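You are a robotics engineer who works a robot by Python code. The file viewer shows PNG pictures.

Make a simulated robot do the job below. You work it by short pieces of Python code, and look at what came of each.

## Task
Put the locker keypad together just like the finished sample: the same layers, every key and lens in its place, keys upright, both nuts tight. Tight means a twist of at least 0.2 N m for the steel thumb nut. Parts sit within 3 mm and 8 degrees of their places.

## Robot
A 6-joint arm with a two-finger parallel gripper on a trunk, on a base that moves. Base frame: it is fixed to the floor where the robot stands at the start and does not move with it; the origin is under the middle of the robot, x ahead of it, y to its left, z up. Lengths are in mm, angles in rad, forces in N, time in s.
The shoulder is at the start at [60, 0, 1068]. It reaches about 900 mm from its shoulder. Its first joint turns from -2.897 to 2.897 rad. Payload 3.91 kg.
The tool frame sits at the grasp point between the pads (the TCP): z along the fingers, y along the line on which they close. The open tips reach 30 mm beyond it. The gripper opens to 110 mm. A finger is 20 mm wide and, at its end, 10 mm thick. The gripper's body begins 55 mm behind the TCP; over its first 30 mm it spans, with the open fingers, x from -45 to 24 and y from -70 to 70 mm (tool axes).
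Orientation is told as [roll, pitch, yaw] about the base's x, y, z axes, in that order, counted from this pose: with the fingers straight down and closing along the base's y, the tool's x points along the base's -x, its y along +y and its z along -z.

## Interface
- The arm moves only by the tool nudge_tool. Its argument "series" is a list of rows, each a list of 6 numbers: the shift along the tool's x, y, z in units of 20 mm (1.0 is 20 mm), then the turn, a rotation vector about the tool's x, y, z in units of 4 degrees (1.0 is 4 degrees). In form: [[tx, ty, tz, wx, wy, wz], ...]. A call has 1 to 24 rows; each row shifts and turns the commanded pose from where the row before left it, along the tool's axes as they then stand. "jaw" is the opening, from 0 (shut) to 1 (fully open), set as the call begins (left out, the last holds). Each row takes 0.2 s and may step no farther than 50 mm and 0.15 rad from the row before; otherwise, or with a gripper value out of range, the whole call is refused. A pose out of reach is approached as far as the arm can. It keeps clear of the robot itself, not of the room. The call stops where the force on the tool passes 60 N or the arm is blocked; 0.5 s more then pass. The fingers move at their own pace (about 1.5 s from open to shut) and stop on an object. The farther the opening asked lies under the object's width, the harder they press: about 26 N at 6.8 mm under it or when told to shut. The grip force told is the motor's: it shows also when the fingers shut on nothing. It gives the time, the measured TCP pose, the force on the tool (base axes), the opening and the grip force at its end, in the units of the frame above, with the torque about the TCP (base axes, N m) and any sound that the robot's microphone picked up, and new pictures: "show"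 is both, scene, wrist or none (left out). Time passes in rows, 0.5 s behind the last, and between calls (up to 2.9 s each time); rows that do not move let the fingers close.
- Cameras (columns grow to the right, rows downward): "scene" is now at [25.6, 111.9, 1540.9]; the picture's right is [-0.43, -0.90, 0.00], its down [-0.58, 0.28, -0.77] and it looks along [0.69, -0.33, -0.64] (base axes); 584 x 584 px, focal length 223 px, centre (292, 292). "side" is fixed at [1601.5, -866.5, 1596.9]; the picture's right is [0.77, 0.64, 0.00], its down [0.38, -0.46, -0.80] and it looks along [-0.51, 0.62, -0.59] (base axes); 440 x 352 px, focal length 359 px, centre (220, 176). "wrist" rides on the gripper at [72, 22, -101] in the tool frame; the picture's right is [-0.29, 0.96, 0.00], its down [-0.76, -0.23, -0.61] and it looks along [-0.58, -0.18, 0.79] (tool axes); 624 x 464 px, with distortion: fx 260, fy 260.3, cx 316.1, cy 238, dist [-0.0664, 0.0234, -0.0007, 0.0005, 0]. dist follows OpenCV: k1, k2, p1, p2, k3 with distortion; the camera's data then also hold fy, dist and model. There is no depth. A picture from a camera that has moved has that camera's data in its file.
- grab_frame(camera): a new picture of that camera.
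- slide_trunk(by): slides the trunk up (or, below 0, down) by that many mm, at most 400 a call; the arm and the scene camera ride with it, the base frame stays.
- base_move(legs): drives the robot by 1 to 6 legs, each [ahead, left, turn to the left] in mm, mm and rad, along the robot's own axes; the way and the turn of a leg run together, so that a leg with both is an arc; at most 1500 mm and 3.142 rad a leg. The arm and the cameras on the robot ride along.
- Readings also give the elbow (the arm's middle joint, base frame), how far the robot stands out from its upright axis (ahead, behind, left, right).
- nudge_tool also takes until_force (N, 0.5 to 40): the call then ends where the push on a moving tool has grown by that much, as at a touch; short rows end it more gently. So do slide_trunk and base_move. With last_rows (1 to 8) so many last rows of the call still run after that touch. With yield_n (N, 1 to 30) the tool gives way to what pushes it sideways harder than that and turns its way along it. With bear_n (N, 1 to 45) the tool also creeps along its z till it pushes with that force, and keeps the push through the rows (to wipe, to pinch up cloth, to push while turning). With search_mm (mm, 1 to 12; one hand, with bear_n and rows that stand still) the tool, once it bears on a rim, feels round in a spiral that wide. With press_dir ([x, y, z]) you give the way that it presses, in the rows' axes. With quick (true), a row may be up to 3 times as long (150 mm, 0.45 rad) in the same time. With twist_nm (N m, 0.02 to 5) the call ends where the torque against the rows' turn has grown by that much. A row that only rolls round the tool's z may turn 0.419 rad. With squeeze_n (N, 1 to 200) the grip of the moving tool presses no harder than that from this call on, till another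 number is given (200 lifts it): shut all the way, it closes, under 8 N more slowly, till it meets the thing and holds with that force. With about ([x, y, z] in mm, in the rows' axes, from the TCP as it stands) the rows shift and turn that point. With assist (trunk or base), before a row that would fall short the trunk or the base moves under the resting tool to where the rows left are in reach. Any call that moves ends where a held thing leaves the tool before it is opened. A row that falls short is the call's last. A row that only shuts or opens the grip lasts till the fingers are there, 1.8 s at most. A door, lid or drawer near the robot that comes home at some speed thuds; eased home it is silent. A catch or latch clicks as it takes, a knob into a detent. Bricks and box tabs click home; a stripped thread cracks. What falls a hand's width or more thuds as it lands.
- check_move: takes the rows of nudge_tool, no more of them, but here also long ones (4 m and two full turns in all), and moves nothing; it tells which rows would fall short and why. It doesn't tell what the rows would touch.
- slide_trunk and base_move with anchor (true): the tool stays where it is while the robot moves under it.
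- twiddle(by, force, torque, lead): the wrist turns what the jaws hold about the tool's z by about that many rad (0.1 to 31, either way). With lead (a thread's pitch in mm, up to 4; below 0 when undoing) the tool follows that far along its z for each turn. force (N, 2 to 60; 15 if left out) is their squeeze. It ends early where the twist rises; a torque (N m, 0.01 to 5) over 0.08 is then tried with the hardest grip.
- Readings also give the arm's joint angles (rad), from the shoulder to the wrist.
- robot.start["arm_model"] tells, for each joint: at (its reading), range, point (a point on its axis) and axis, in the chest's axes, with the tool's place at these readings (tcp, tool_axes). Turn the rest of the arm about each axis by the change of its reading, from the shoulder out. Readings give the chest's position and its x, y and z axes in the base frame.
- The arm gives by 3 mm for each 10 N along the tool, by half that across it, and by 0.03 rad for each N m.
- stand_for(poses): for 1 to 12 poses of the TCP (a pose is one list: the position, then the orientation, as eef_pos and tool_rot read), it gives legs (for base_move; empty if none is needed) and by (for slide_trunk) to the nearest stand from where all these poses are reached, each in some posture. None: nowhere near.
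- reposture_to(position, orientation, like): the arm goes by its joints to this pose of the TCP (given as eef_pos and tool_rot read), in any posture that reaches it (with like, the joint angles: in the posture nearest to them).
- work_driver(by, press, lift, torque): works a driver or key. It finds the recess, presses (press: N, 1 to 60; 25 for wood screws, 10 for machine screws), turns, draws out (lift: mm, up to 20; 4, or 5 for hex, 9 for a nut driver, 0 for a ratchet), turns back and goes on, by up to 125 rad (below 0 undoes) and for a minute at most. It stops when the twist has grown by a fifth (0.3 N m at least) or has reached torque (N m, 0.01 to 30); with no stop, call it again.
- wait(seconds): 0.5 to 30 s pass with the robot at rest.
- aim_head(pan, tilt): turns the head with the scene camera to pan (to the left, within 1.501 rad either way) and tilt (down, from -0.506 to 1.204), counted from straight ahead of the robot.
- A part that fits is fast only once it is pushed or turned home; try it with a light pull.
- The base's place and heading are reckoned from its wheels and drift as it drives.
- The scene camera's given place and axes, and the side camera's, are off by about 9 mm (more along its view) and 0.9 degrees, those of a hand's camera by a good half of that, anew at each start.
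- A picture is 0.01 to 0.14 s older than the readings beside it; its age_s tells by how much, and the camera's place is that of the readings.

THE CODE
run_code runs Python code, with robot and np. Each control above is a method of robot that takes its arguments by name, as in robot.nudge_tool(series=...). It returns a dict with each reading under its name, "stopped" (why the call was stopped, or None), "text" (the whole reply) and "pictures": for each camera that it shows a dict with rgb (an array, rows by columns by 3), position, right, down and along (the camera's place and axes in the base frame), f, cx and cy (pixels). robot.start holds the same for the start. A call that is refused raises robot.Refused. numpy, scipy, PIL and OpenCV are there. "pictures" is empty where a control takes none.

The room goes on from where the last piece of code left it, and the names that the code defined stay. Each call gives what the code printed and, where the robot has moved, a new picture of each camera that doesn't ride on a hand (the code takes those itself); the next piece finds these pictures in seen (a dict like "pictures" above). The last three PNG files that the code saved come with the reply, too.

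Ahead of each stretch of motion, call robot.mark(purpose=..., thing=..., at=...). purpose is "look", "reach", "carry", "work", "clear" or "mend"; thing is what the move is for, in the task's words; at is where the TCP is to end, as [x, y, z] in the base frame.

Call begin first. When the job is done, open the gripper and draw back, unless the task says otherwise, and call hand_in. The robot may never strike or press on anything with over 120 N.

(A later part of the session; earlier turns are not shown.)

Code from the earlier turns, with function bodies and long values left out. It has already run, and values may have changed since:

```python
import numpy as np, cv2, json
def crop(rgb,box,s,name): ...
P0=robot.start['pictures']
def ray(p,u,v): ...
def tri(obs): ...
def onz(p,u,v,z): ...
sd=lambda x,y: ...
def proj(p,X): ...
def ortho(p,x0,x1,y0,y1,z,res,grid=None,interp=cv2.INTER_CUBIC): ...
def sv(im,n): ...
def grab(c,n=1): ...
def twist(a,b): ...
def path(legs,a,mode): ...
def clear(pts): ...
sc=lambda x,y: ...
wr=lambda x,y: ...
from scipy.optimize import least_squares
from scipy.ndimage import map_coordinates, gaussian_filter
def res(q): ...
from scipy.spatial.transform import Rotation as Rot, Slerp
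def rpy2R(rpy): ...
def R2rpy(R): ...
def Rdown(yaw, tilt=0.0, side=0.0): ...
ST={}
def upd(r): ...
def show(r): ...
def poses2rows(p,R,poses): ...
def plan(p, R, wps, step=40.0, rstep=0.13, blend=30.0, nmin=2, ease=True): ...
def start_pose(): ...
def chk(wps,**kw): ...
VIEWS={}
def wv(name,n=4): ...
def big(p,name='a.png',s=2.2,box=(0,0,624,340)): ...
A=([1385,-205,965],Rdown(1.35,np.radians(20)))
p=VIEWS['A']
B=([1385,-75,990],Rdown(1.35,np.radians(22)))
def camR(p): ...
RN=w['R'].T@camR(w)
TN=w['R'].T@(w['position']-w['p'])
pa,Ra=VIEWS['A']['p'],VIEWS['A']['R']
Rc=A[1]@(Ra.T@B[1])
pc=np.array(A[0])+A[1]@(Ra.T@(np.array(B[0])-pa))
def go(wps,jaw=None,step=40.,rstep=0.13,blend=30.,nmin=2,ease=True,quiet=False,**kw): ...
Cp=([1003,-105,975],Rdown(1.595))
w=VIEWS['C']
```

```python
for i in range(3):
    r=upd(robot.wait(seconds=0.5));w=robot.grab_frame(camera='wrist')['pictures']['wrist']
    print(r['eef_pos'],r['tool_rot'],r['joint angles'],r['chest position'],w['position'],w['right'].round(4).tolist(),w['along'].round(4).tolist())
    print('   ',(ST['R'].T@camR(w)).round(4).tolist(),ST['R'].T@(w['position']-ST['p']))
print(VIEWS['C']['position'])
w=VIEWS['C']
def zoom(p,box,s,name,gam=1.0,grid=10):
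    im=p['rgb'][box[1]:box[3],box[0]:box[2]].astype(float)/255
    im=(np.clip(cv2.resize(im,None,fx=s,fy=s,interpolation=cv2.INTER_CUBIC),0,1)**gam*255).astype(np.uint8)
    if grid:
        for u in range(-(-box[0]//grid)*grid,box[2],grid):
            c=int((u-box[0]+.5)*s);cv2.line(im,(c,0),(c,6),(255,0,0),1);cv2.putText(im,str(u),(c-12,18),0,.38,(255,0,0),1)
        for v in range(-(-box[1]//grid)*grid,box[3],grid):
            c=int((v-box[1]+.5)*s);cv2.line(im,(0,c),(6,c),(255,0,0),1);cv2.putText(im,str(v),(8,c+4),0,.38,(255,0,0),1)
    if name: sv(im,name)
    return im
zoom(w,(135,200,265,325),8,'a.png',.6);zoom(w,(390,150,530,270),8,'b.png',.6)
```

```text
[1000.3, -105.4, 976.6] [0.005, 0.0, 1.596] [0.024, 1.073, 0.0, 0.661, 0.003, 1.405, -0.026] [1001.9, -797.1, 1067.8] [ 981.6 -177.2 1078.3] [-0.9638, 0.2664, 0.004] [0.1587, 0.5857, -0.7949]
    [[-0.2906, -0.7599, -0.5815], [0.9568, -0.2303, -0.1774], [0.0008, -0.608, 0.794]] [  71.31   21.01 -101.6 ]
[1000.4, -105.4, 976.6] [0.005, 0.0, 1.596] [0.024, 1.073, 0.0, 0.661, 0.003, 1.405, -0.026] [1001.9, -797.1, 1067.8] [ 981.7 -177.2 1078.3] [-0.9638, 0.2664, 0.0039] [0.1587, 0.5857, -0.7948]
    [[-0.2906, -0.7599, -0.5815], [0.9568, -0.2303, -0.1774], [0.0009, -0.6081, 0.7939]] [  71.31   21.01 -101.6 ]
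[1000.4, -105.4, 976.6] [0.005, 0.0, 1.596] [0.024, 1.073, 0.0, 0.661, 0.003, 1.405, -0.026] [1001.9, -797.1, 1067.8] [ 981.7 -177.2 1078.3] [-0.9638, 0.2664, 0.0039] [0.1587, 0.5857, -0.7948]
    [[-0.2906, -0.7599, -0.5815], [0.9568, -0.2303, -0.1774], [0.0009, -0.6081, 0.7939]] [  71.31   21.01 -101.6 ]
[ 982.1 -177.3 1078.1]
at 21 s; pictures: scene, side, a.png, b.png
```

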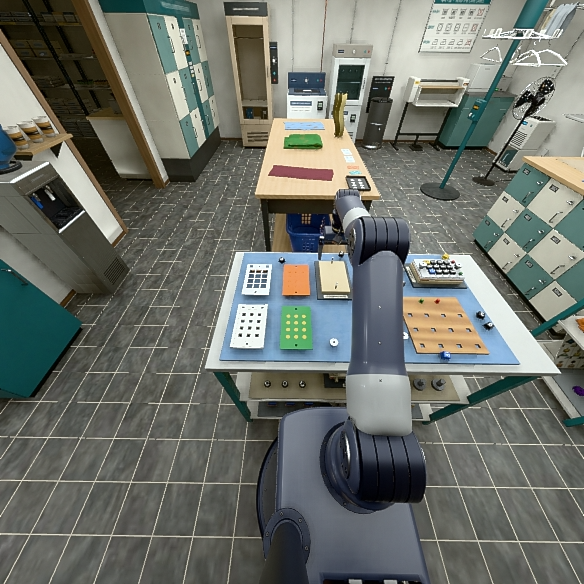

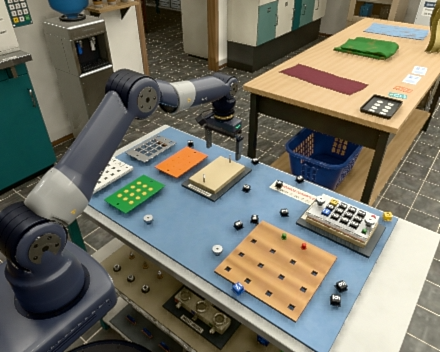

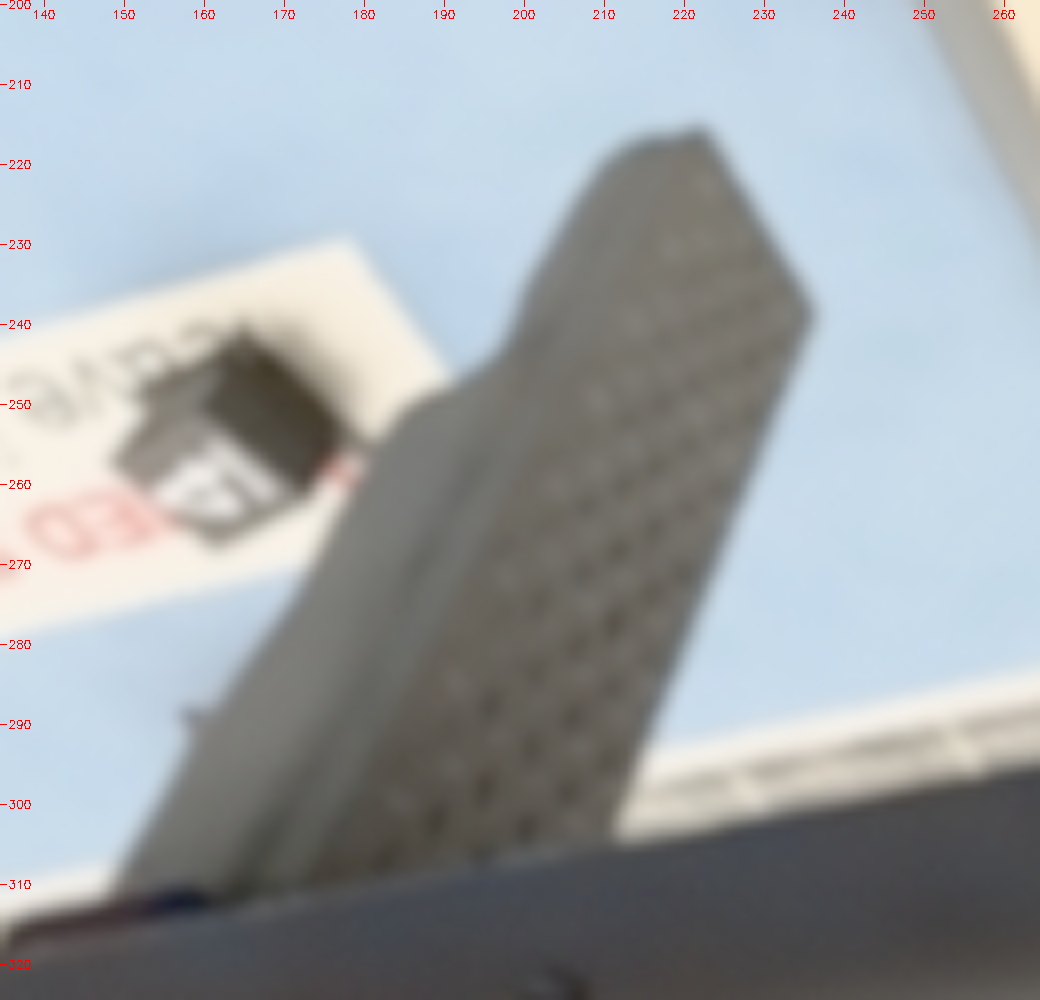

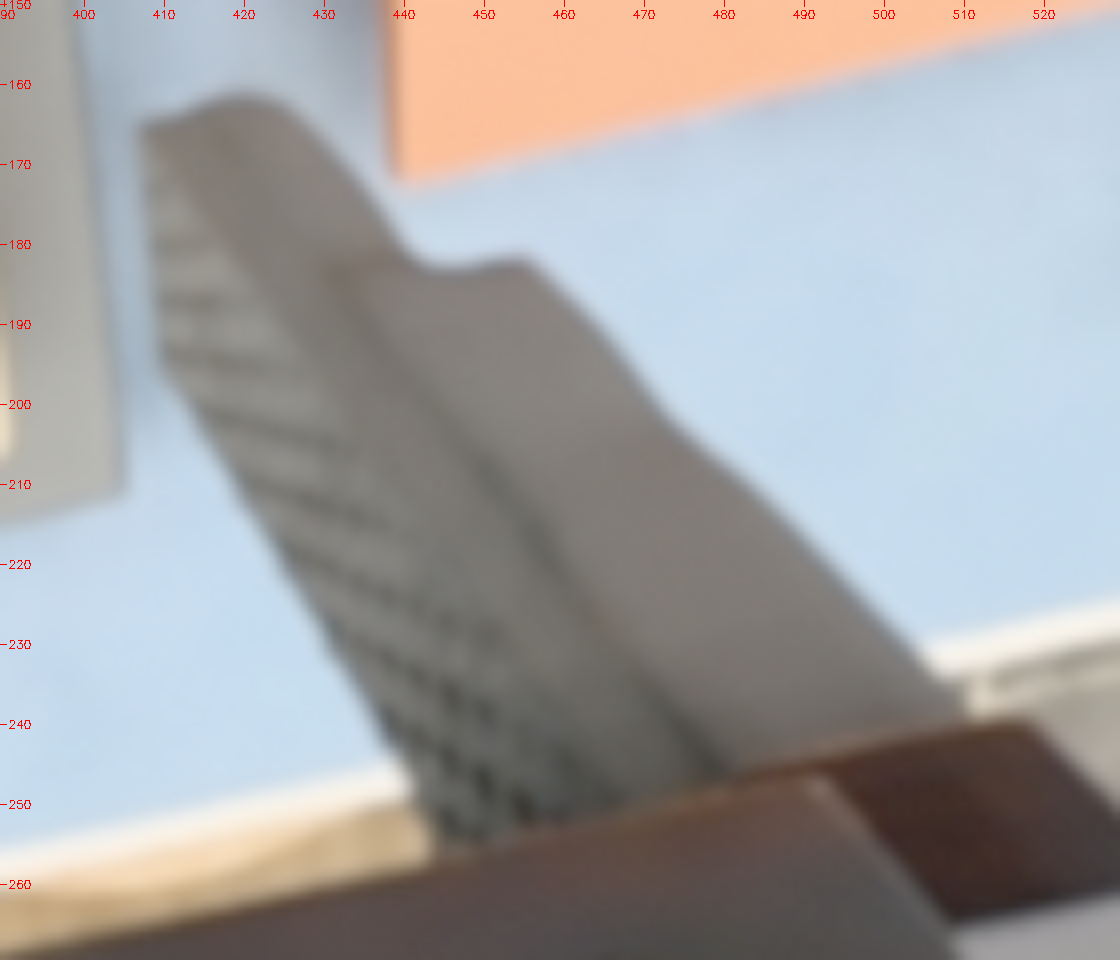

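```python
# nominal mount, from the samples so far
Rs=Rot.from_matrix([VIEWS[k]['R'].T@camR(VIEWS[k]) for k in('W2','B','C')]+[rpy2R(robot.start['tool_rot']).T@camR(P0['wrist'])]).mean()
RN=Rs.as_matrix();print(RN.round(4))
TN=np.array([71.9,21.6,-101.2])
def toolpose(w):
    U,_,Vt=np.linalg.svd(camR(w));R=U@Vt@RN.T;return np.array(w['position'])-R@TN,R
def sync():
    w=robot.grab_frame(camera='wrist')['pictures']['wrist'];ST['p'],ST['R']=toolpose(w);ST['cmd']=None
def wv(name,n=4,settle=1):
    for _ in range(settle): robot.grab_frame(camera='wrist')
    ps=[robot.grab_frame(camera='wrist')['pictures']['wrist'] for _ in range(n)]
    p=dict(ps[-1]);p['rgb']=np.clip(np.mean([q['rgb'].astype(float) for q in ps],0)+.5,0,255).astype(np.uint8)
    p['eef']=(ST['r']['eef_pos'],ST['r']['tool_rot']);p['q']=ST['r']['joint angles']
    p['p'],p['R']=toolpose(p);ST['p'],ST['R']=p['p'].copy(),p['R'].copy();ST['cmd']=None
    p['drift']=np.array(ps[-1]['position'])-np.array(ps[0]['position'])
    p['gap']=ST['r']['finger_gap'];VIEWS[name]=p;return p
for k in VIEWS: VIEWS[k]['p'],VIEWS[k]['R']=toolpose(VIEWS[k])
wv('C2')
D=([855,-395,965],Rdown(1.595))
robot.mark(purpose='reach',thing='green circuit board',at=[852,-355,895])
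go([D]);w=wv('D');big(w);print(w['p'],R2rpy(w['R']).round(4).tolist(),w['drift'])
```

```text
[[-0.29 -0.76 -0.58]
 [ 0.96 -0.23 -0.18]
 [-0.   -0.61  0.79]]
t 23.7 p [855.3, -396.6, 963.4] rot [-0.003, 0.001, 1.595] F [0.0, 0.0, -0.1] T [-0.02, -0.05, 0.01] gap 109.8 gf 0.0 q [-0.38, 0.457, 0.0, 1.812, -0.003, 0.874, 0.382] chest [1002.7, -797.2, 1068.0] stop None
   >> joints allow a turn about the tool's z of: [2.618, -3.316]
   err [ 0.3 -1.6 -1.6] [-0.05 -0.17  0.  ]
[ 856.07 -395.8   964.71] [-0.0043, 0.0012, 1.5952] [0. 0. 0.]
at 24 s; pictures: scene, side, a.png
```

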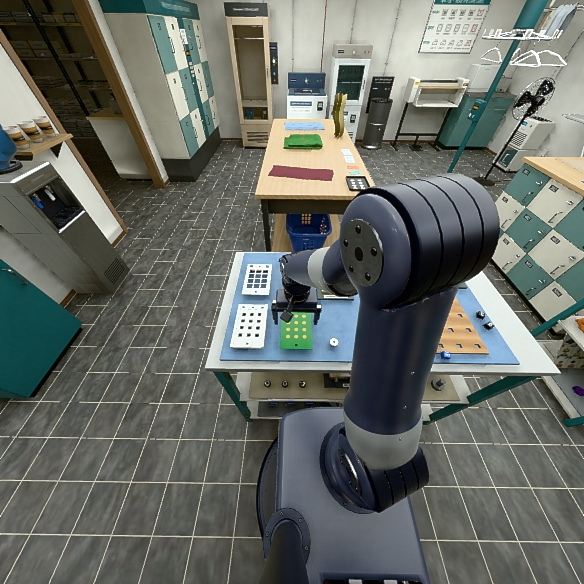

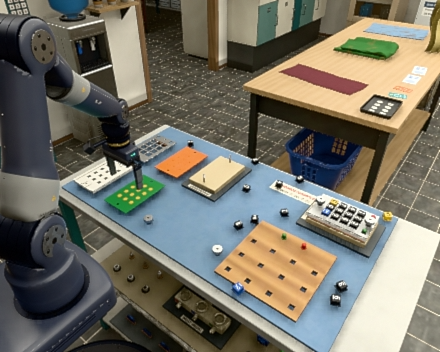

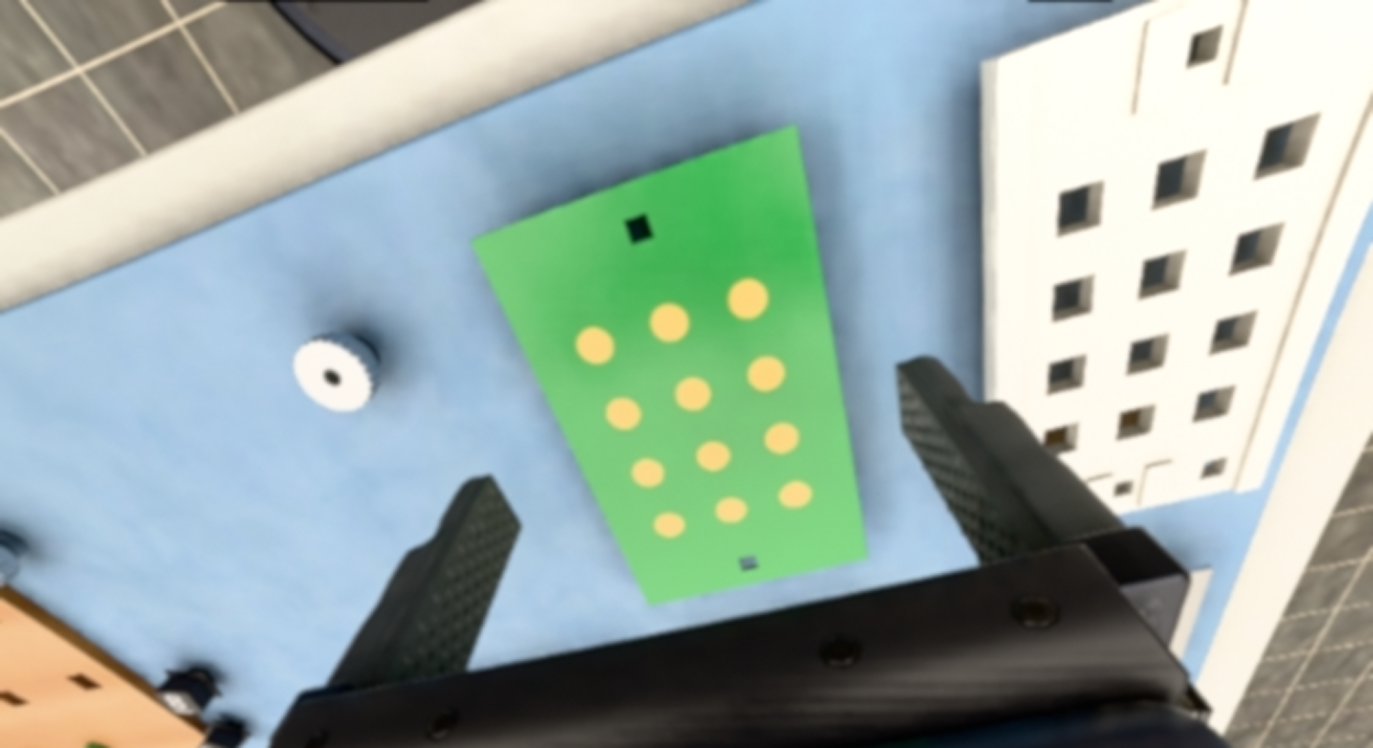

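```python
K=np.array([[260.0,0,316.1],[0,260.3,238.0],[0,0,1]]);DIST=np.array([-0.0664,0.0234,-0.0007,0.0005,0])
def und(uv):
    uv=np.asarray(uv,float).reshape(-1,1,2);return cv2.undistortPointsIter(uv,K,DIST,None,None,(3,60,1e-10)).reshape(-1,2)
def dis(xy):
    xy=np.asarray(xy,float);x,y=xy[...,0],xy[...,1];k1,k2,p1,p2,k3=DIST;r2=x*x+y*y;g=1+k1*r2+k2*r2*r2
    return np.stack([260.0*(x*g+2*p1*x*y+p2*(r2+2*x*x))+316.1,260.3*(y*g+p1*(r2+2*y*y)+2*p2*x*y)+238.0],-1)
def samp(img,P):
    return np.stack([map_coordinates(img[...,c],[P[...,1],P[...,0]],order=3,mode='nearest') for c in range(3)],-1)
def edgepts(w,P,N,rad=3.0,sign=0):
    img=w['rgb'].astype(float);ts=np.arange(-rad-1,rad+1.01,.25)
    V=samp(img,P[:,None,:]+ts[None,:,None]*N[:,None,:]);G=(V[:,4:]-V[:,:-4]);tt=ts[2:-2]
    M=np.linalg.norm(G,axis=2) if sign==0 else np.maximum(sign*G.mean(2)*1.73,0)
    out=[];st=[]
    for m in M:
        i=int(np.argmax(m[2:-2]))+2;lo=i;hi=i
        while lo>0 and m[lo-1]>.55*m[i] and m[lo-1]<=m[lo]: lo-=1
        while hi<len(m)-1 and m[hi+1]>.55*m[i] and m[hi+1]<=m[hi]: hi+=1
        ww=m[lo:hi+1]-.55*m[i]+1e-6;out.append((ww*tt[lo:hi+1]).sum()/ww.sum());st.append(m[i])
    out=np.array(out);return P+out[:,None]*N,np.array(st),out
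def fitline(w,a,b,t0=.1,t1=.9,rad=2.5):
    A,B=und([a,b])
    for it in range(2):
        n=max(5,int(np.linalg.norm(np.subtract(a,b))*(t1-t0)/1.5));t=np.linspace(t0,t1,n)[:,None]
        P=dis(A+(B-A)*t);T=dis(A+(B-A)*(t+1e-3))-P;T/=np.linalg.norm(T,axis=1)[:,None];N=np.c_[-T[:,1],T[:,0]]
        Q,_,_=edgepts(w,P,N,rad);U=und(Q)
        vx,vy,x0,y0=cv2.fitLine((U*260).astype(np.float32),cv2.DIST_HUBER,0.3,.001,.0001).ravel()
        o=np.array([x0,y0])/260;d=np.array([vx,vy]);A=o+d*((A-o)@d);B=o+d*((B-o)@d)
    return np.cross([*A,1],[*B,1])
def inter(l,m):
    x=np.cross(l,m);return dis(x[:2]/x[2])
def corner(w,c,a,b,t0=.12):
    return inter(fitline(w,c,a,t0,1),fitline(w,c,b,t0,1))
def quad(w,cs,t0=.12,rad=2.5):
    L=[fitline(w,cs[i],cs[(i+1)%4],t0,1-t0,rad) for i in range(4)];return [inter(L[i-1],L[i]) for i in range(4)]
def blob(w,c,r):
    img=w['rgb'].astype(float);c=np.array(c,float)
    for it in range(3):
        g=np.arange(-r,r+.01,.5);X,Y=np.meshgrid(g,g);V=samp(img,np.stack([X+c[0],Y+c[1]],-1));rr=np.hypot(X,Y)
        bg=np.median(V[(rr>r-1)&(rr<=r)],0);fg=V[rr<1].mean(0);d=fg-bg;a=np.clip(((V-bg)@d/(d@d)-.25)/.5,0,1)*(rr<=r)
        c=c+np.array([(a*X).sum(),(a*Y).sum()])/a.sum()
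    return c
f22=lambda x,y:np.array([(x+.5)/2.2-.5,(y+.5)/2.2-.5]);f2=lambda x,y:np.array([(x+.5)/2-.5,(y+.5)/2-.5])
OB={}
def ob(name,view,uv): OB.setdefault(name,{})[view]=np.array(uv,float)
V=VIEWS
padsD=[(595,345),(669,322),(747,299),(623,413),(692,394),(766,373),(647,472),(713,456),(781,438),(669,525),(731,510),(795,494)]
padsW=[(1091,288),(1126,279),(1162,269),(1083,318),(1117,310),(1152,300),(1077,347),(1109,339),(1143,331),(1070,373),(1102,366),(1134,358)]
for i in range(12):
    ob(f'pad{i}','D',blob(V['D'],f22(*padsD[i]),12));ob(f'pad{i}','W2',blob(V['W2'],f2(*padsW[i]),7))
for n,a,b in[('gh0',(638,229),(1135,241)),('gh1',(748,563),(1094,394))]:
    ob(n,'D',blob(V['D'],f22(*a),10));ob(n,'W2',blob(V['W2'],f2(*b),5))
ob('nut1','D',blob(V['D'],f22(332,377),7));ob('nut1','W2',blob(V['W2'],f2(976,298),5))
for i,c in enumerate(quad(V['D'],[f22(471,240),f22(797,125),f22(868,557),f22(650,606)])): ob(f'gc{i}','D',c)
for i,c in enumerate(quad(V['W2'],[f2(1068,242),f2(1218,201),f2(1150,392),f2(1036,417)])): ob(f'gc{i}','W2',c)
ob('trayBR','W2',corner(V['W2'],f2(533,567),f2(490,498),f2(690,535)));ob('trayBR','A',corner(V['A'],f22(459,371),f22(200,172),f22(800,155)))
ob('trayH','W2',blob(V['W2'],f2(519,514),6));qq=quad(V['A'],[f22(241,65),f22(301,120),f22(271,153),f22(211,99)],.2);ob('trayH','A',inter(np.cross([*und(qq[0])[0],1],[*und(qq[2])[0],1]),np.cross([*und(qq[1])[0],1],[*und(qq[3])[0],1])))
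ob('snut','A',blob(V['A'],f22(884,546),6));ob('snut','B',blob(V['B'],f22(736,224),10))
ob('labBR','B',corner(V['B'],f22(866,259),f22(1150,118),f22(862,243),.2));ob('labBR','C2',corner(V['C2'],f22(219,633),f22(330,612),f22(203,613),.2))
ob('labFL','A',corner(V['A'],f22(1318,269),f22(1270,290),f22(1297,324)));ob('labFL','C2',corner(V['C2'],f22(392,505),f22(300,532),f22(417,542)))
ob('ocBL','C2',corner(V['C2'],f22(1263,304),f22(1320,135),f22(1050,358)));
ob('pedFL','A',corner(V['A'],f22(880,262),f22(700,358),f22(905,335)))
ob('sfBL','B',corner(V['B'],f22(830,295),f22(740,337),f22(815,255),.2))
ob('lensG','A',blob(V['A'],f22(803,60),6)*0+f22(804,62));
OB={k:v for k,v in OB.items() if len(v)>1}
for k,v in OB.items(): print(k,{a:b.round(2).tolist() for a,b in v.items()})
FING=[((10,-54.9,30),(222.5,214.8)),((-10,-54.9,30),(236.8,238.8)),((10,54.9,30),(406.5,164.8)),((-10,54.9,30),(409.3,195.0))]
def pj_tool(Xt,Rm,Tm):
    c=(np.asarray(Xt,float)-Tm)@Rm;return dis(c[...,:2]/c[...,2:3])
for X,uv in FING: print(X,uv,pj_tool(X,RN,TN))
```

```text
pad0 {'D': [270.05, 156.66], 'W2': [544.74, 143.59]}
pad1 {'D': [303.86, 146.34], 'W2': [562.25, 138.98]}
pad2 {'D': [339.58, 135.5], 'W2': [580.76, 134.1]}
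pad3 {'D': [282.86, 187.55], 'W2': [541.19, 158.71]}
pad4 {'D': [314.51, 178.6], 'W2': [558.14, 154.39]}
pad5 {'D': [347.81, 169.42], 'W2': [575.7, 149.93]}
pad6 {'D': [294.02, 214.46], 'W2': [538.01, 172.93]}
pad7 {'D': [323.74, 206.82], 'W2': [554.24, 168.95]}
pad8 {'D': [354.89, 198.75], 'W2': [571.02, 164.78]}
pad9 {'D': [303.77, 238.16], 'W2': [534.99, 186.18]}
pad10 {'D': [331.86, 231.39], 'W2': [550.62, 182.43]}
pad11 {'D': [361.05, 224.36], 'W2': [566.76, 178.56]}
gh0 {'D': [290.01, 103.61], 'W2': [567.32, 120.03]}
gh1 {'D': [339.66, 255.74], 'W2': [546.73, 196.78]}
nut1 {'D': [150.56, 171.17], 'W2': [487.83, 148.85]}
gc0 {'D': [212.89, 108.69], 'W2': [533.19, 121.26]}
gc1 {'D': [361.75, 55.61], 'W2': [609.07, 99.84]}
gc2 {'D': [393.98, 253.39], 'W2': [574.4, 195.22]}
gc3 {'D': [294.49, 274.94], 'W2': [516.78, 208.71]}
trayBR {'W2': [264.27, 283.99], 'A': [207.93, 168.4]}
trayH {'W2': [259.0, 256.85], 'A': [116.44, 50.19]}
snut {'A': [401.77, 248.07], 'B': [334.56, 101.57]}
labBR {'B': [393.01, 118.83], 'C2': [98.77, 288.14]}
labFL {'A': [599.31, 121.95], 'C2': [177.5, 229.36]}
(10, -54.9, 30) (222.5, 214.8) [223.32 212.6 ]
(-10, -54.9, 30) (236.8, 238.8) [238.66 238.11]
(10, 54.9, 30) (406.5, 164.8) [411.15 160.66]
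(-10, 54.9, 30) (409.3, 195.0) [414.04 193.45]
at 24 s; pictures: none, as the robot has not moved
```

```python
HE={'R':RN.copy(),'T':TN.copy()}
def cam(w,he=None,d=None):
    he=he or HE;p,R=w['p'],w['R']
    if d is not None: p=p+d[:3];R=Rot.from_rotvec(d[3:]).as_matrix()@R
    return p+R@he['T'],R@he['R']
def pj(w,X,he=None,d=None):
    o,C=cam(w,he,d);c=(np.asarray(X,float)-o)@C;return dis(c[...,:2]/np.maximum(c[...,2:3],1e-3))
def bp(w,uv,z):
    o,C=cam(w);U=und(uv);d=np.c_[U,np.ones(len(U))]@C.T;X=o+d*((z-o[2])/d[:,2])[:,None];return X[0] if np.ndim(uv)==1 else X
def tri2(obs):
    A=np.zeros((3,3));b=np.zeros(3);rs=[]
    for w,uv in obs:
        o,C=cam(w);d=C@np.r_[und(uv)[0],1];d/=np.linalg.norm(d);M=np.eye(3)-np.outer(d,d);A+=M;b+=M@o;rs.append((o,M))
    X=np.linalg.solve(A,b);return X,[round(float(np.linalg.norm(M@(X-o))),2) for o,M in rs]
def BA(usefing=True,planes=(),sp=0.4,sr=0.0015,verbose=True):
    names=list(OB);vs=sorted({v for o in OB.values() for v in o})
    X0=np.array([tri2([(V[v],uv) for v,uv in OB[n].items()])[0] for n in names])
    def un(x):
        he={'T':TN+x[:3],'R':Rot.from_rotvec(x[3:6]).as_matrix()@RN}
        return he,{v:x[6+6*i:12+6*i] for i,v in enumerate(vs)},x[6+6*len(vs):].reshape(-1,3)
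    idx={v:[i for i,n in enumerate(names) if v in OB[n]] for v in vs};UV={v:np.array([OB[names[i]][v] for i in idx[v]]) for v in vs}
    def res(x):
        he,ds,X=un(x);r=[x[:3]/4,x[3:6]/.008]
        for v in vs: r+=[ds[v][:3]/sp,ds[v][3:]/sr,((pj(V[v],X[idx[v]],he,ds[v])-UV[v])/.25).ravel()]
        if usefing:
            for Xt,uv in FING: r.append((pj_tool(Xt,he['R'],he['T'])-uv)/.7)
        for pl in planes:
            z=X[[i for i,n in enumerate(names) if n.startswith(pl)],2];r.append((z-z.mean())/.15)
        return np.concatenate(r)
    s=least_squares(res,np.r_[np.zeros(6+6*len(vs)),X0.ravel()],loss='soft_l1',f_scale=2,x_scale='jac');he,ds,X=un(s.x)
    cov=np.linalg.inv(s.jac.T@s.jac)
    print('dT',s.x[:3],'+-',np.sqrt(np.diag(cov)[:3]),'dR deg',np.degrees(s.x[3:6]),'+-',np.degrees(np.sqrt(np.diag(cov)[3:6])),'cost',s.cost)
    if verbose:
        for v in vs: print(v,ds[v][:3],ds[v][3:]*1000,'rms',np.sqrt(np.mean((pj(V[v],X[idx[v]],he,ds[v])-UV[v])**2)).round(2))
    print('fing',[(pj_tool(Xt,he['R'],he['T'])-uv).round(1).tolist() for Xt,uv in FING])
    return he,ds,dict(zip(names,X))
he,ds,PT=BA(False,[('pad','gh','gc')]);print(PT['gc0'],PT['gc1'])
he,ds,PT=BA(True,[('pad','gh','gc')])
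for k,v in PT.items(): print(k,v)
for i in range(4): print(np.linalg.norm(PT[f'gc{i}']-PT[f'gc{(i+1)%4}']))
```

```text
dT [ 3.13 -2.26 -4.33] +- [2.53 3.97 3.5 ] dR deg [ 0.11  0.22 -0.03] +- [0.12 0.16 0.12] cost 5.637042018487308
A [ 0.06 -0.09 -0.07] [-0.25 -0.16  0.16] rms 0.02
B [-0.1  -0.   -0.01] [-0.    0.08 -0.03] rms 0.01
C2 [0.03 0.08 0.07] [ 0.17 -0.23  0.17] rms 0.02
D [ 0.02 -0.06 -0.08] [-0.26 -0.09  0.31] rms 0.04
W2 [-0.02  0.07  0.1 ] [ 0.18  0.38 -0.62] rms 0.1
fing [[9.2, -2.1], [9.2, -1.2], [7.6, -1.8], [7.4, -0.4]]
[ 917.61 -456.58  877.24] [ 813.63 -459.27  877.25]
dT [ 1.93  2.63 -2.  ] +- [0.46 0.38 0.59] dR deg [ 0.22  0.06 -0.17] +- [0.1  0.14 0.09] cost 10.990519700042174
A [ 0.04 -0.24 -0.27] [-0.53 -0.18  0.13] rms 0.05
B [-0.3  -0.03 -0.06] [-0.08  0.22 -0.05] rms 0.03
C2 [0.09 0.23 0.2 ] [ 0.51 -0.67  0.55] rms 0.06
D [ 0.1  -0.02 -0.19] [-0.36 -0.03  0.69] rms 0.05
W2 [0.05 0.06 0.33] [ 0.3   0.35 -1.16] rms 0.11
fing [[0.0, -0.7], [0.7, 0.2], [-0.3, -0.5], [-0.0, 1.2]]
pad0 [ 886.94 -412.11  875.12]
pad1 [ 859.97 -412.8   875.08]
pad2 [ 832.79 -413.61  875.08]
pad3 [ 886.2  -385.14  875.09]
pad4 [ 859.19 -385.95  875.09]
pad5 [ 832.08 -386.67  875.09]
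pad6 [ 885.44 -358.14  875.1 ]
pad7 [ 858.47 -358.86  875.09]
pad8 [ 831.36 -359.69  875.08]
pad9 [ 884.73 -331.04  875.1 ]
pad10 [ 857.68 -331.82  875.09]
pad11 [ 830.58 -332.64  875.09]
gh0 [ 860.71 -443.16  875.04]
gh1 [ 856.96 -301.03  875.09]
nut1 [ 981.72 -428.19  878.48]
gc0 [ 913.12 -454.73  875.  ]
gc1 [ 809.21 -457.72  875.01]
gc2 [ 804.88 -290.28  875.07]
gc3 [ 908.47 -286.99  875.05]
trayBR [1467.58 -213.1   868.14]
trayH [1445.77 -297.64  866.87]
snut [1355.01  -96.    929.11]
labBR [1325.3    -9.24  857.37]
labFL [1164.63  -64.67  857.56]
103.95737558330292
167.4953181759743
103.6484315787668
167.80829779339174
at 24 s; pictures: none, as the robot has not moved
```

```python
HE=he
w=V['C2']
a=zoom(w,(235,0,285,30),14,None);b=zoom(w,(304,195,354,240),14,None);sv(np.vstack([a,b]),'a.png')
c0=corner(w,f22(607,519),f22(420,130),f22(700,497));c1=corner(w,f22(861,457),f22(800,50),f22(760,482));c2=corner(w,f22(372,20),f22(450,185),f22(410,4),.3)
print(c0,c1,c2)
for z in (870,875,880,885):
    a,b,c=bp(w,c0,z),bp(w,c1,z),bp(w,c2,z);print(z,a,b,c,np.linalg.norm(a-b),np.linalg.norm(a-c),np.degrees(np.arctan2(*(a-c)[1::-1])))
def ortho2(w,x0,x1,y0,y1,z,res,grid=None):
    xs=np.arange(x0,x1,res);ys=np.arange(y1,y0,-res);Xg,Yg=np.meshgrid(xs,ys)
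    uv=pj(w,np.stack([Xg,Yg,np.full_like(Xg,z,dtype=float)],-1)).astype(np.float32);im=cv2.remap(w['rgb'],uv[...,0],uv[...,1],cv2.INTER_CUBIC)
    if grid:
        for x in np.arange(np.ceil(x0/grid)*grid,x1,grid):
            c=int(round((x-x0)/res));cv2.putText(im,str(int(x)),(c-12,12),0,0.4,(255,0,0),1)
            for y in np.arange(np.ceil(y0/grid)*grid,y1,grid): cv2.drawMarker(im,(c,int(round((y1-y)/res))),(255,0,0),0,5,1)
        for y in np.arange(np.ceil(y0/grid)*grid,y1,grid): cv2.putText(im,str(int(y)),(2,int(round((y1-y)/res))+4),0,0.4,(255,0,0),1)
    return im
zoom(V['A'],(330,140,430,270),9,'b.png');zoom(V['B'],(215,0,400,170),6,'c.png')
```

```text
[275.63 235.24] [390.59 206.63] [166.93   9.58]
870 [1060.05  -38.44  870.  ] [944.43 -41.5  870.  ] [1064.39 -222.31  870.  ] 115.65934331622624 183.9175456216617 91.35119107032021
875 [1058.12  -41.79  875.  ] [945.25 -44.77 875.  ] [1062.36 -221.28  875.  ] 112.90956724671575 179.54494543897846 91.35119107032017
880 [1056.2   -45.13  880.  ] [946.08 -48.05 880.  ] [1060.33 -220.26  880.  ] 110.15979117720526 175.17234525629524 91.35119107032021
885 [1054.28  -48.48  885.  ] [946.9  -51.32 885.  ] [1058.3  -219.23  885.  ] 107.41001510769476 170.799745073612 91.35119107032017
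at 24 s; pictures: a.png, b.png, c.png
```

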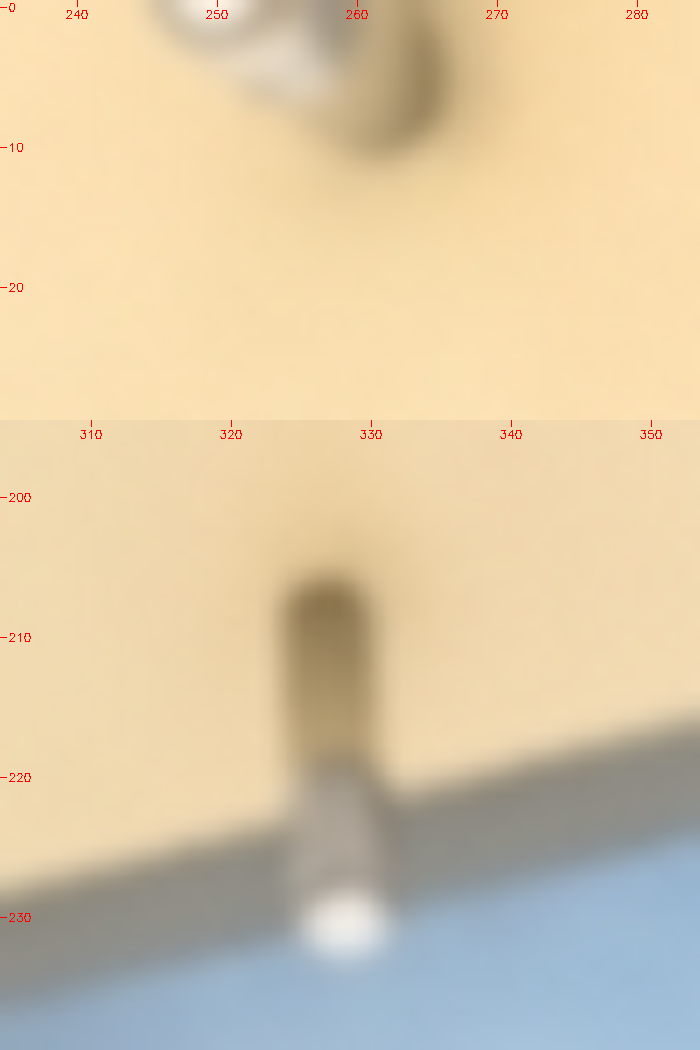

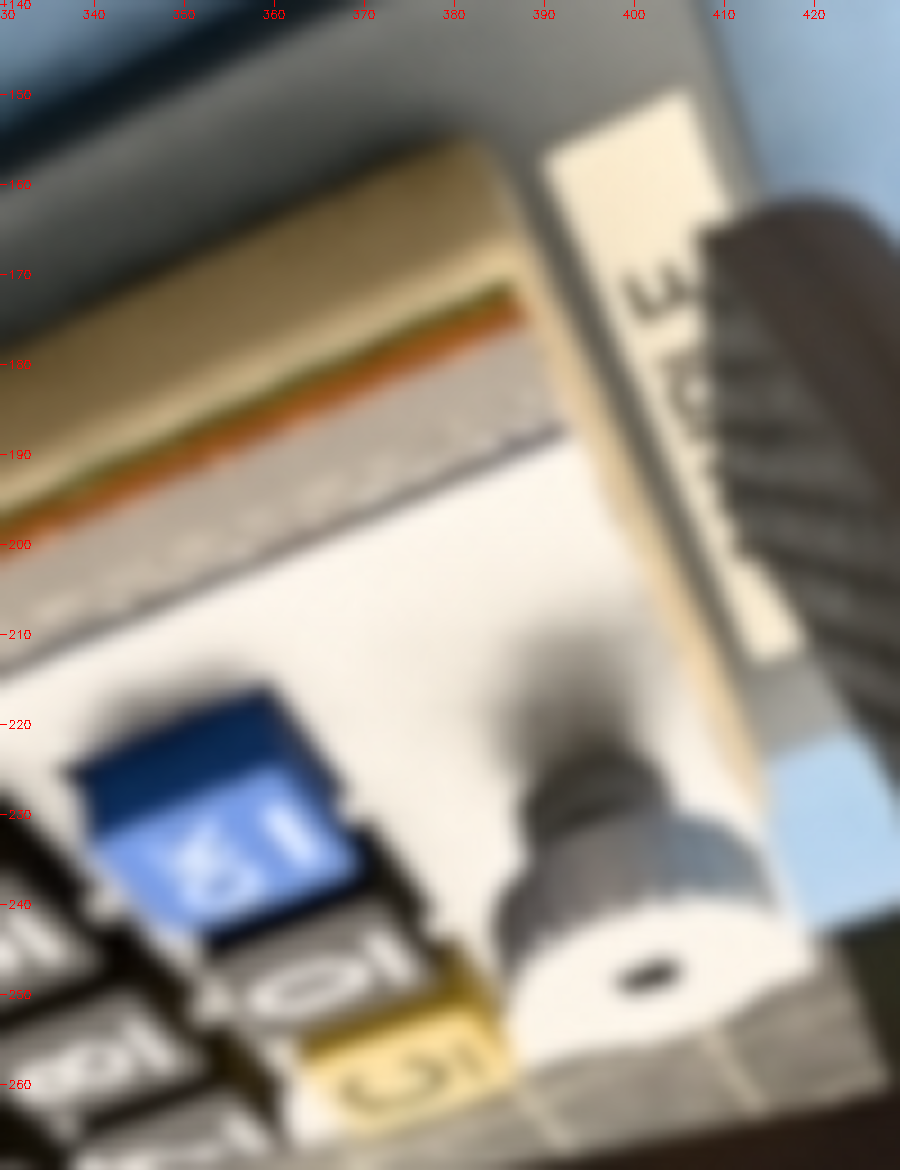

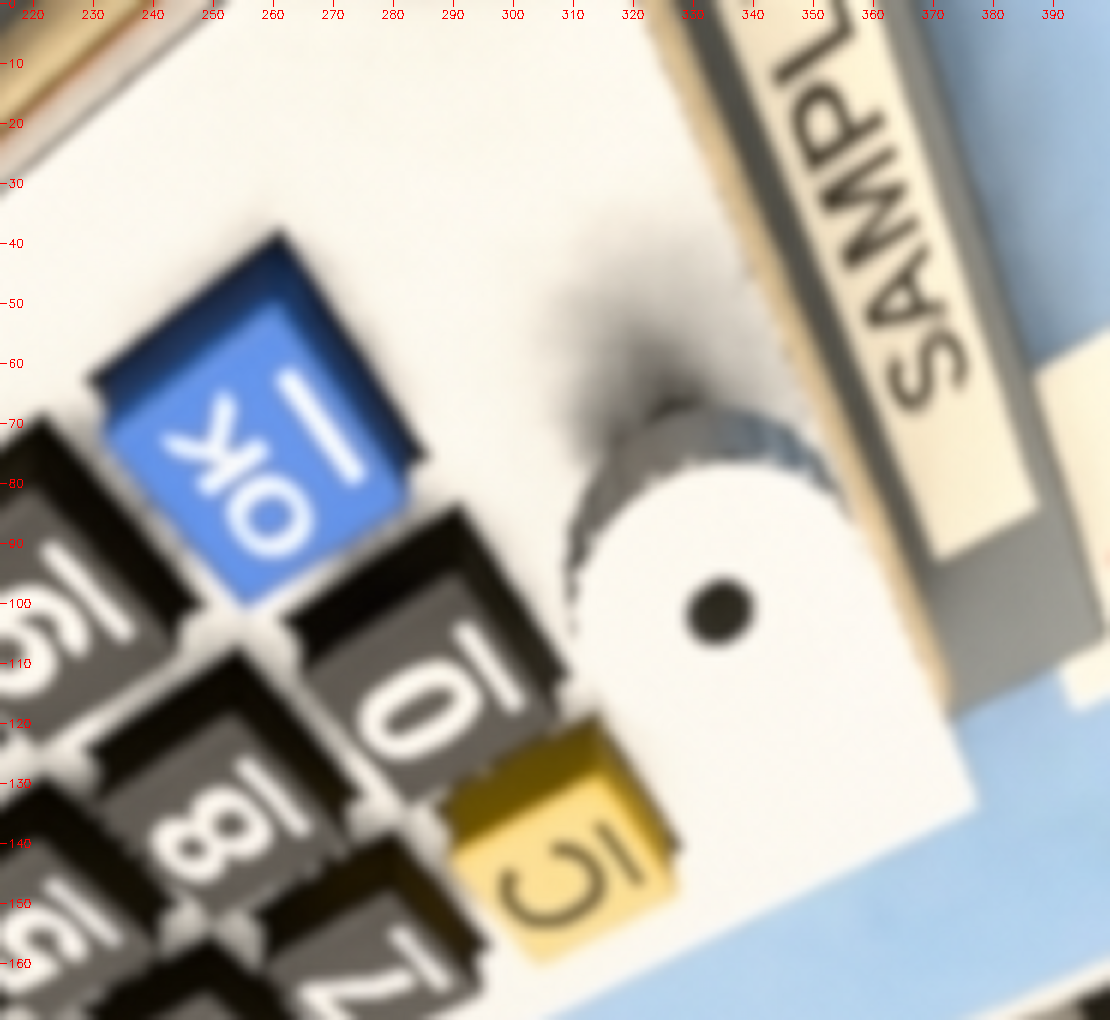

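```python
w=V['C2']
for z in (878,880,882,884):
    a,b=bp(w,(260.0,4.3),z),bp(w,(326.7,208.2),z);print(z,a,b,np.linalg.norm(a-b),(a+b)/2,np.degrees(np.arctan2(*(b-a)[1::-1])))
for z in (905,910,915): print(z,bp(w,(249.7,-.8),z),bp(w,(328.1,230.5),z))
A_,B_=V['A'],V['B']
for n,a,b in [('blueFL',(359.8,224.3),(260.3,49.5)),('blueFR',(339.2,233.0),(231.5,71.5)),('blueBL',(370.3,236.5),(283.3,82.0)),('winFL',(359.5,215.2),(261.5,37)),('winFR',(335.5,224.8),(228.3,62.8)),('yelFL',(380.2,250.5),(314,128.5))]:
    print(n,*tri2([(A_,a),(B_,b)]))
# side of the sample: heights on its front plane
for z in (898,900,902): print(z,bp(A_,(393.3,187.8),z),bp(B_,(377.5,134),z),bp(B_,(249,1),z))
def bpplane(w,uv,P,n):
    o,C=cam(w);d=C@np.r_[und(uv)[0],1];return o+d*((np.array(P)-o)@n)/(d@n)
P=bp(A_,(360,201.3),901);n=np.array([-np.sin(.026),np.cos(.026),0]);print(P)
for nm,uv in [('green bottom',(386,170.7)),('green top',(386.8,172.5)),('orange top',(388,175.3)),('white top',(392.3,186.2)),('steel top',(393.3,187.8))]: print(nm,bpplane(A_,uv,P,n))
```

```text
878 [1006.11 -207.51  878.  ] [1001.77  -60.2   878.  ] 147.3770683413428 [1003.94 -133.85  878.  ] 91.68692957294937
880 [1005.84 -207.23  880.  ] [1001.54  -61.37  880.  ] 145.92010259409193 [1003.69 -134.3   880.  ] 91.68692957294941
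882 [1005.57 -206.95  882.  ] [1001.32  -62.55  882.  ] 144.463136846841 [1003.45 -134.75  882.  ] 91.68692957294941
884 [1005.31 -206.67  884.  ] [1001.1   -63.72  884.  ] 143.0061710995901 [1003.2 -135.2  884. ] 91.6869295729494
905 [1006.83 -207.02  905.  ] [1002.76  -54.98  905.  ]
910 [1006.04 -206.22  910.  ] [1002.09  -58.52  910.  ]
915 [1005.25 -205.43  915.  ] [1001.41  -62.06  915.  ]
blueFL [1377.26 -131.39  915.57] [0.13, 0.13]
blueFR [1395.96 -131.01  916.04] [0.15, 0.15]
blueBL [1375.24 -114.05  919.12] [0.19, 0.19]
winFL [1375.3  -133.24  908.29] [0.16, 0.16]
winFR [1397.46 -132.59  907.9 ] [0.05, 0.05]
yelFL [1376.27  -77.51  915.11] [0.07, 0.07]
898 [1343.27 -136.6   898.  ] [1341.93  -36.14  898.  ] [1373.51 -145.25  898.  ]
900 [1343.19 -138.99  900.  ] [1341.89  -37.88  900.  ] [1373.08 -145.64  900.  ]
902 [1343.11 -141.39  902.  ] [1341.85  -39.62  902.  ] [1372.65 -146.03  902.  ]
[1370.74 -140.53  901.  ]
green bottom [1343.84 -141.23  882.31]
green top [1343.74 -141.23  884.49]
orange top [1343.62 -141.23  887.8 ]
white top [1343.4  -141.24  900.01]
steel top [1343.12 -141.24  901.88]
at 24 s; pictures: none, as the robot has not moved
```

```python
YAW=np.radians(91.5)
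robot.mark(purpose='reach',thing='green circuit board',at=[858.9,-372.2,900])
go([([858.9,-372.2,914],Rdown(YAW))],step=30);w=wv('E');big(w);print(w['p'],R2rpy(w['R']).round(4).tolist())
GP=np.array([[27*(1-i%3),27*(i//3-1.5),0] for i in range(12)],float) # plate frame: x right, y to the lens end
def Rz(a): return Rot.from_euler('z',a).as_matrix()
def fitpose(w,M,UV,c0,yaw0,free='xyzw'):
    # pose of a flat model (centre, yaw, optional tilt) from its image points
    def un(x):
        c=np.array(c0,float);c[:2]+=x[:2]
        if 'z' in free: c[2]+=x[2]
        R=Rz(yaw0-np.pi/2+x[3])
        if 't' in free: R=Rot.from_rotvec([x[4],x[5],0]).as_matrix()@R
        return c,R
    def res(x):
        c,R=un(x);return np.r_[(pj(w,M@R.T+c)-UV).ravel(),x*1e-4]
    s=least_squares(res,np.zeros(6),loss='soft_l1',f_scale=.3);c,R=un(s.x)
    return c,R,float(np.sqrt(np.mean(s.fun[:-6]**2)))
def yawof(R): return np.arctan2(R[1,1],R[0,1])
def greenfit(w,c0,yaw0,free='xyzw',r=16):
    M=GP;U=pj(w,M@Rz(yaw0-np.pi/2).T+c0);ok=(U[:,1]>18)&(U[:,1]<285-(U[:,0]-300)*.2-14);M=M[ok]
    UV=np.array([blob(w,u,r) for u in U[ok]]);return fitpose(w,M,UV,c0,yaw0,free)
for fr in('xyw','xyzw','xyzwt'):
    c,R,e=greenfit(w,[858.9,-372.2,875],YAW,fr);print(fr,c,np.degrees(yawof(R)),R[:,2].round(4).tolist(),e,'in tool',w['R'].T@(c-w['p']))
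```

```text
t 24.9 p [859.0, -370.8, 912.4] rot [-0.003, 0.003, 1.595] F [-0.1, 0.9, 0.1] T [-0.04, -0.02, -0.04] gap 109.8 gf 0.1 q [-0.347, 0.613, 0.0, 1.773, -0.003, 0.757, 0.349] chest [1002.7, -797.1, 1068.0] stop None
   >> joints allow a turn about the tool's z of: [2.618, -3.316]
   err [ 0.1  1.4 -1.6] [-0.17 -0.18 -0.11]
[ 858.86 -372.96  913.67] [-0.0031, 0.0014, 1.5937]
xyw [ 857.98 -374.16  875.  ] 91.46099666542621 [0.0, 0.0, 1.0] 0.2513761482643689 in tool [ 1.12  1.02 38.66]
xyzw [ 857.86 -374.51  875.86] 91.46560321680032 [0.0, 0.0, 1.0] 0.06487381644084989 in tool [ 1.48  1.14 37.81]
xyzwt [ 857.86 -374.5   875.83] 91.43867608958 [-0.0034, -0.0001, 1.0] 0.0547060235703382 in tool [ 1.47  1.15 37.83]
at 25 s; pictures: scene, side, a.png
```

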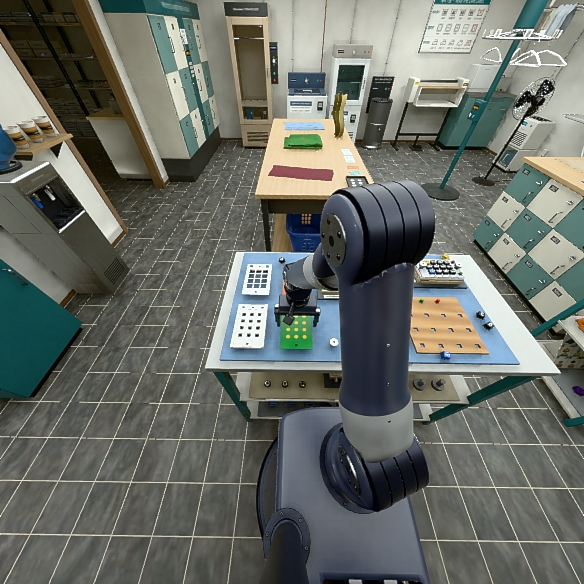

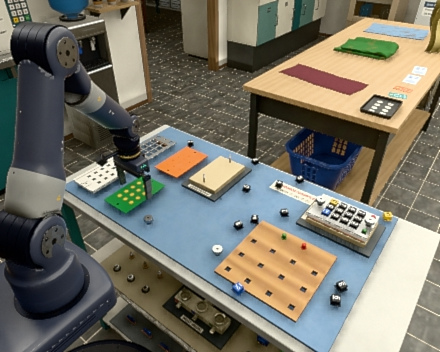

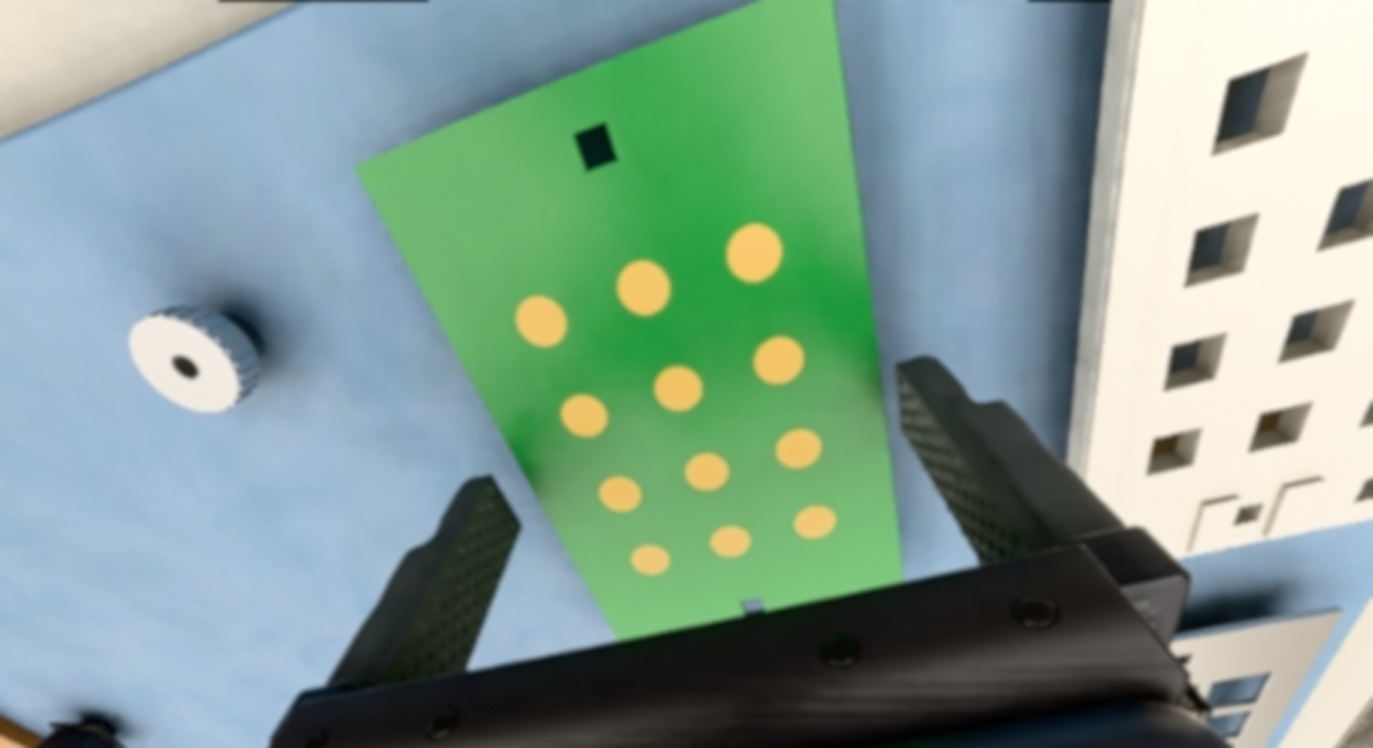

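```python
c,R,e=greenfit(w,[858.9,-372.2,875],YAW,'xyzw')
go([(c+[0,0,25],Rdown(yawof(R)))],step=8,until_force=6)
def grip(jaw,n=1,**kw):
    r=upd(robot.nudge_tool(series=[[0,0,0,0,0,0]]*n,jaw=float(jaw),**kw));show(r);return r
if not ST['r']['stopped']:
    grip(0.86)
w=wv('F');big(w);print(w['p'],R2rpy(w['R']).round(4).tolist())
for fr in('xyzw','xyzwt'):
    c,R,e=greenfit(w,c,YAW,fr,18);print(fr,c,np.degrees(yawof(R)),R[:,2].round(4).tolist(),e,'in tool',w['R'].T@(c-w['p']))
```

```text
t 25.9 p [857.0, -372.9, 900.0] rot [0.006, 0.0, 1.594] F [0.4, -0.1, 0.0] T [0.02, -0.02, 0.0] gap 109.8 gf 0.0 q [-0.347, 0.639, 0.0, 1.784, 0.009, 0.717, 0.34] chest [1002.7, -797.0, 1068.0] stop None
   >> joints allow a turn about the tool's z of: [2.618, -3.316]
   err [-0.86  1.61 -0.86] [-0.01  0.34 -0.14]
t 26.5 p [858.3, -371.9, 899.5] rot [0.006, 0.002, 1.594] F [-0.4, -0.8, 0.4] T [0.03, 0.0, 0.01] gap 103.3 gf 21.9 q [-0.346, 0.641, 0.0, 1.782, 0.009, 0.717, 0.34] chest [1002.7, -797.1, 1068.0] stop None
   >> mean force: [0.08, -0.18, 0.02]
   >> joints allow a turn about the tool's z of: [2.618, -3.316]
[ 858.75 -372.68  900.85] [0.0045, 0.0008, 1.5957]
xyzw [ 858.92 -372.81  875.79] 91.54885610738144 [0.0, 0.0, 1.0] 0.07782731463225474 in tool [ 0.12 -0.28 25.06]
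xyzwt [ 858.93 -372.79  875.74] 91.52299669861196 [-0.0036, -0.001, 1.0] 0.06455402026607904 in tool [ 0.09 -0.28 25.11]
at 27 s; pictures: scene, side, a.png
```

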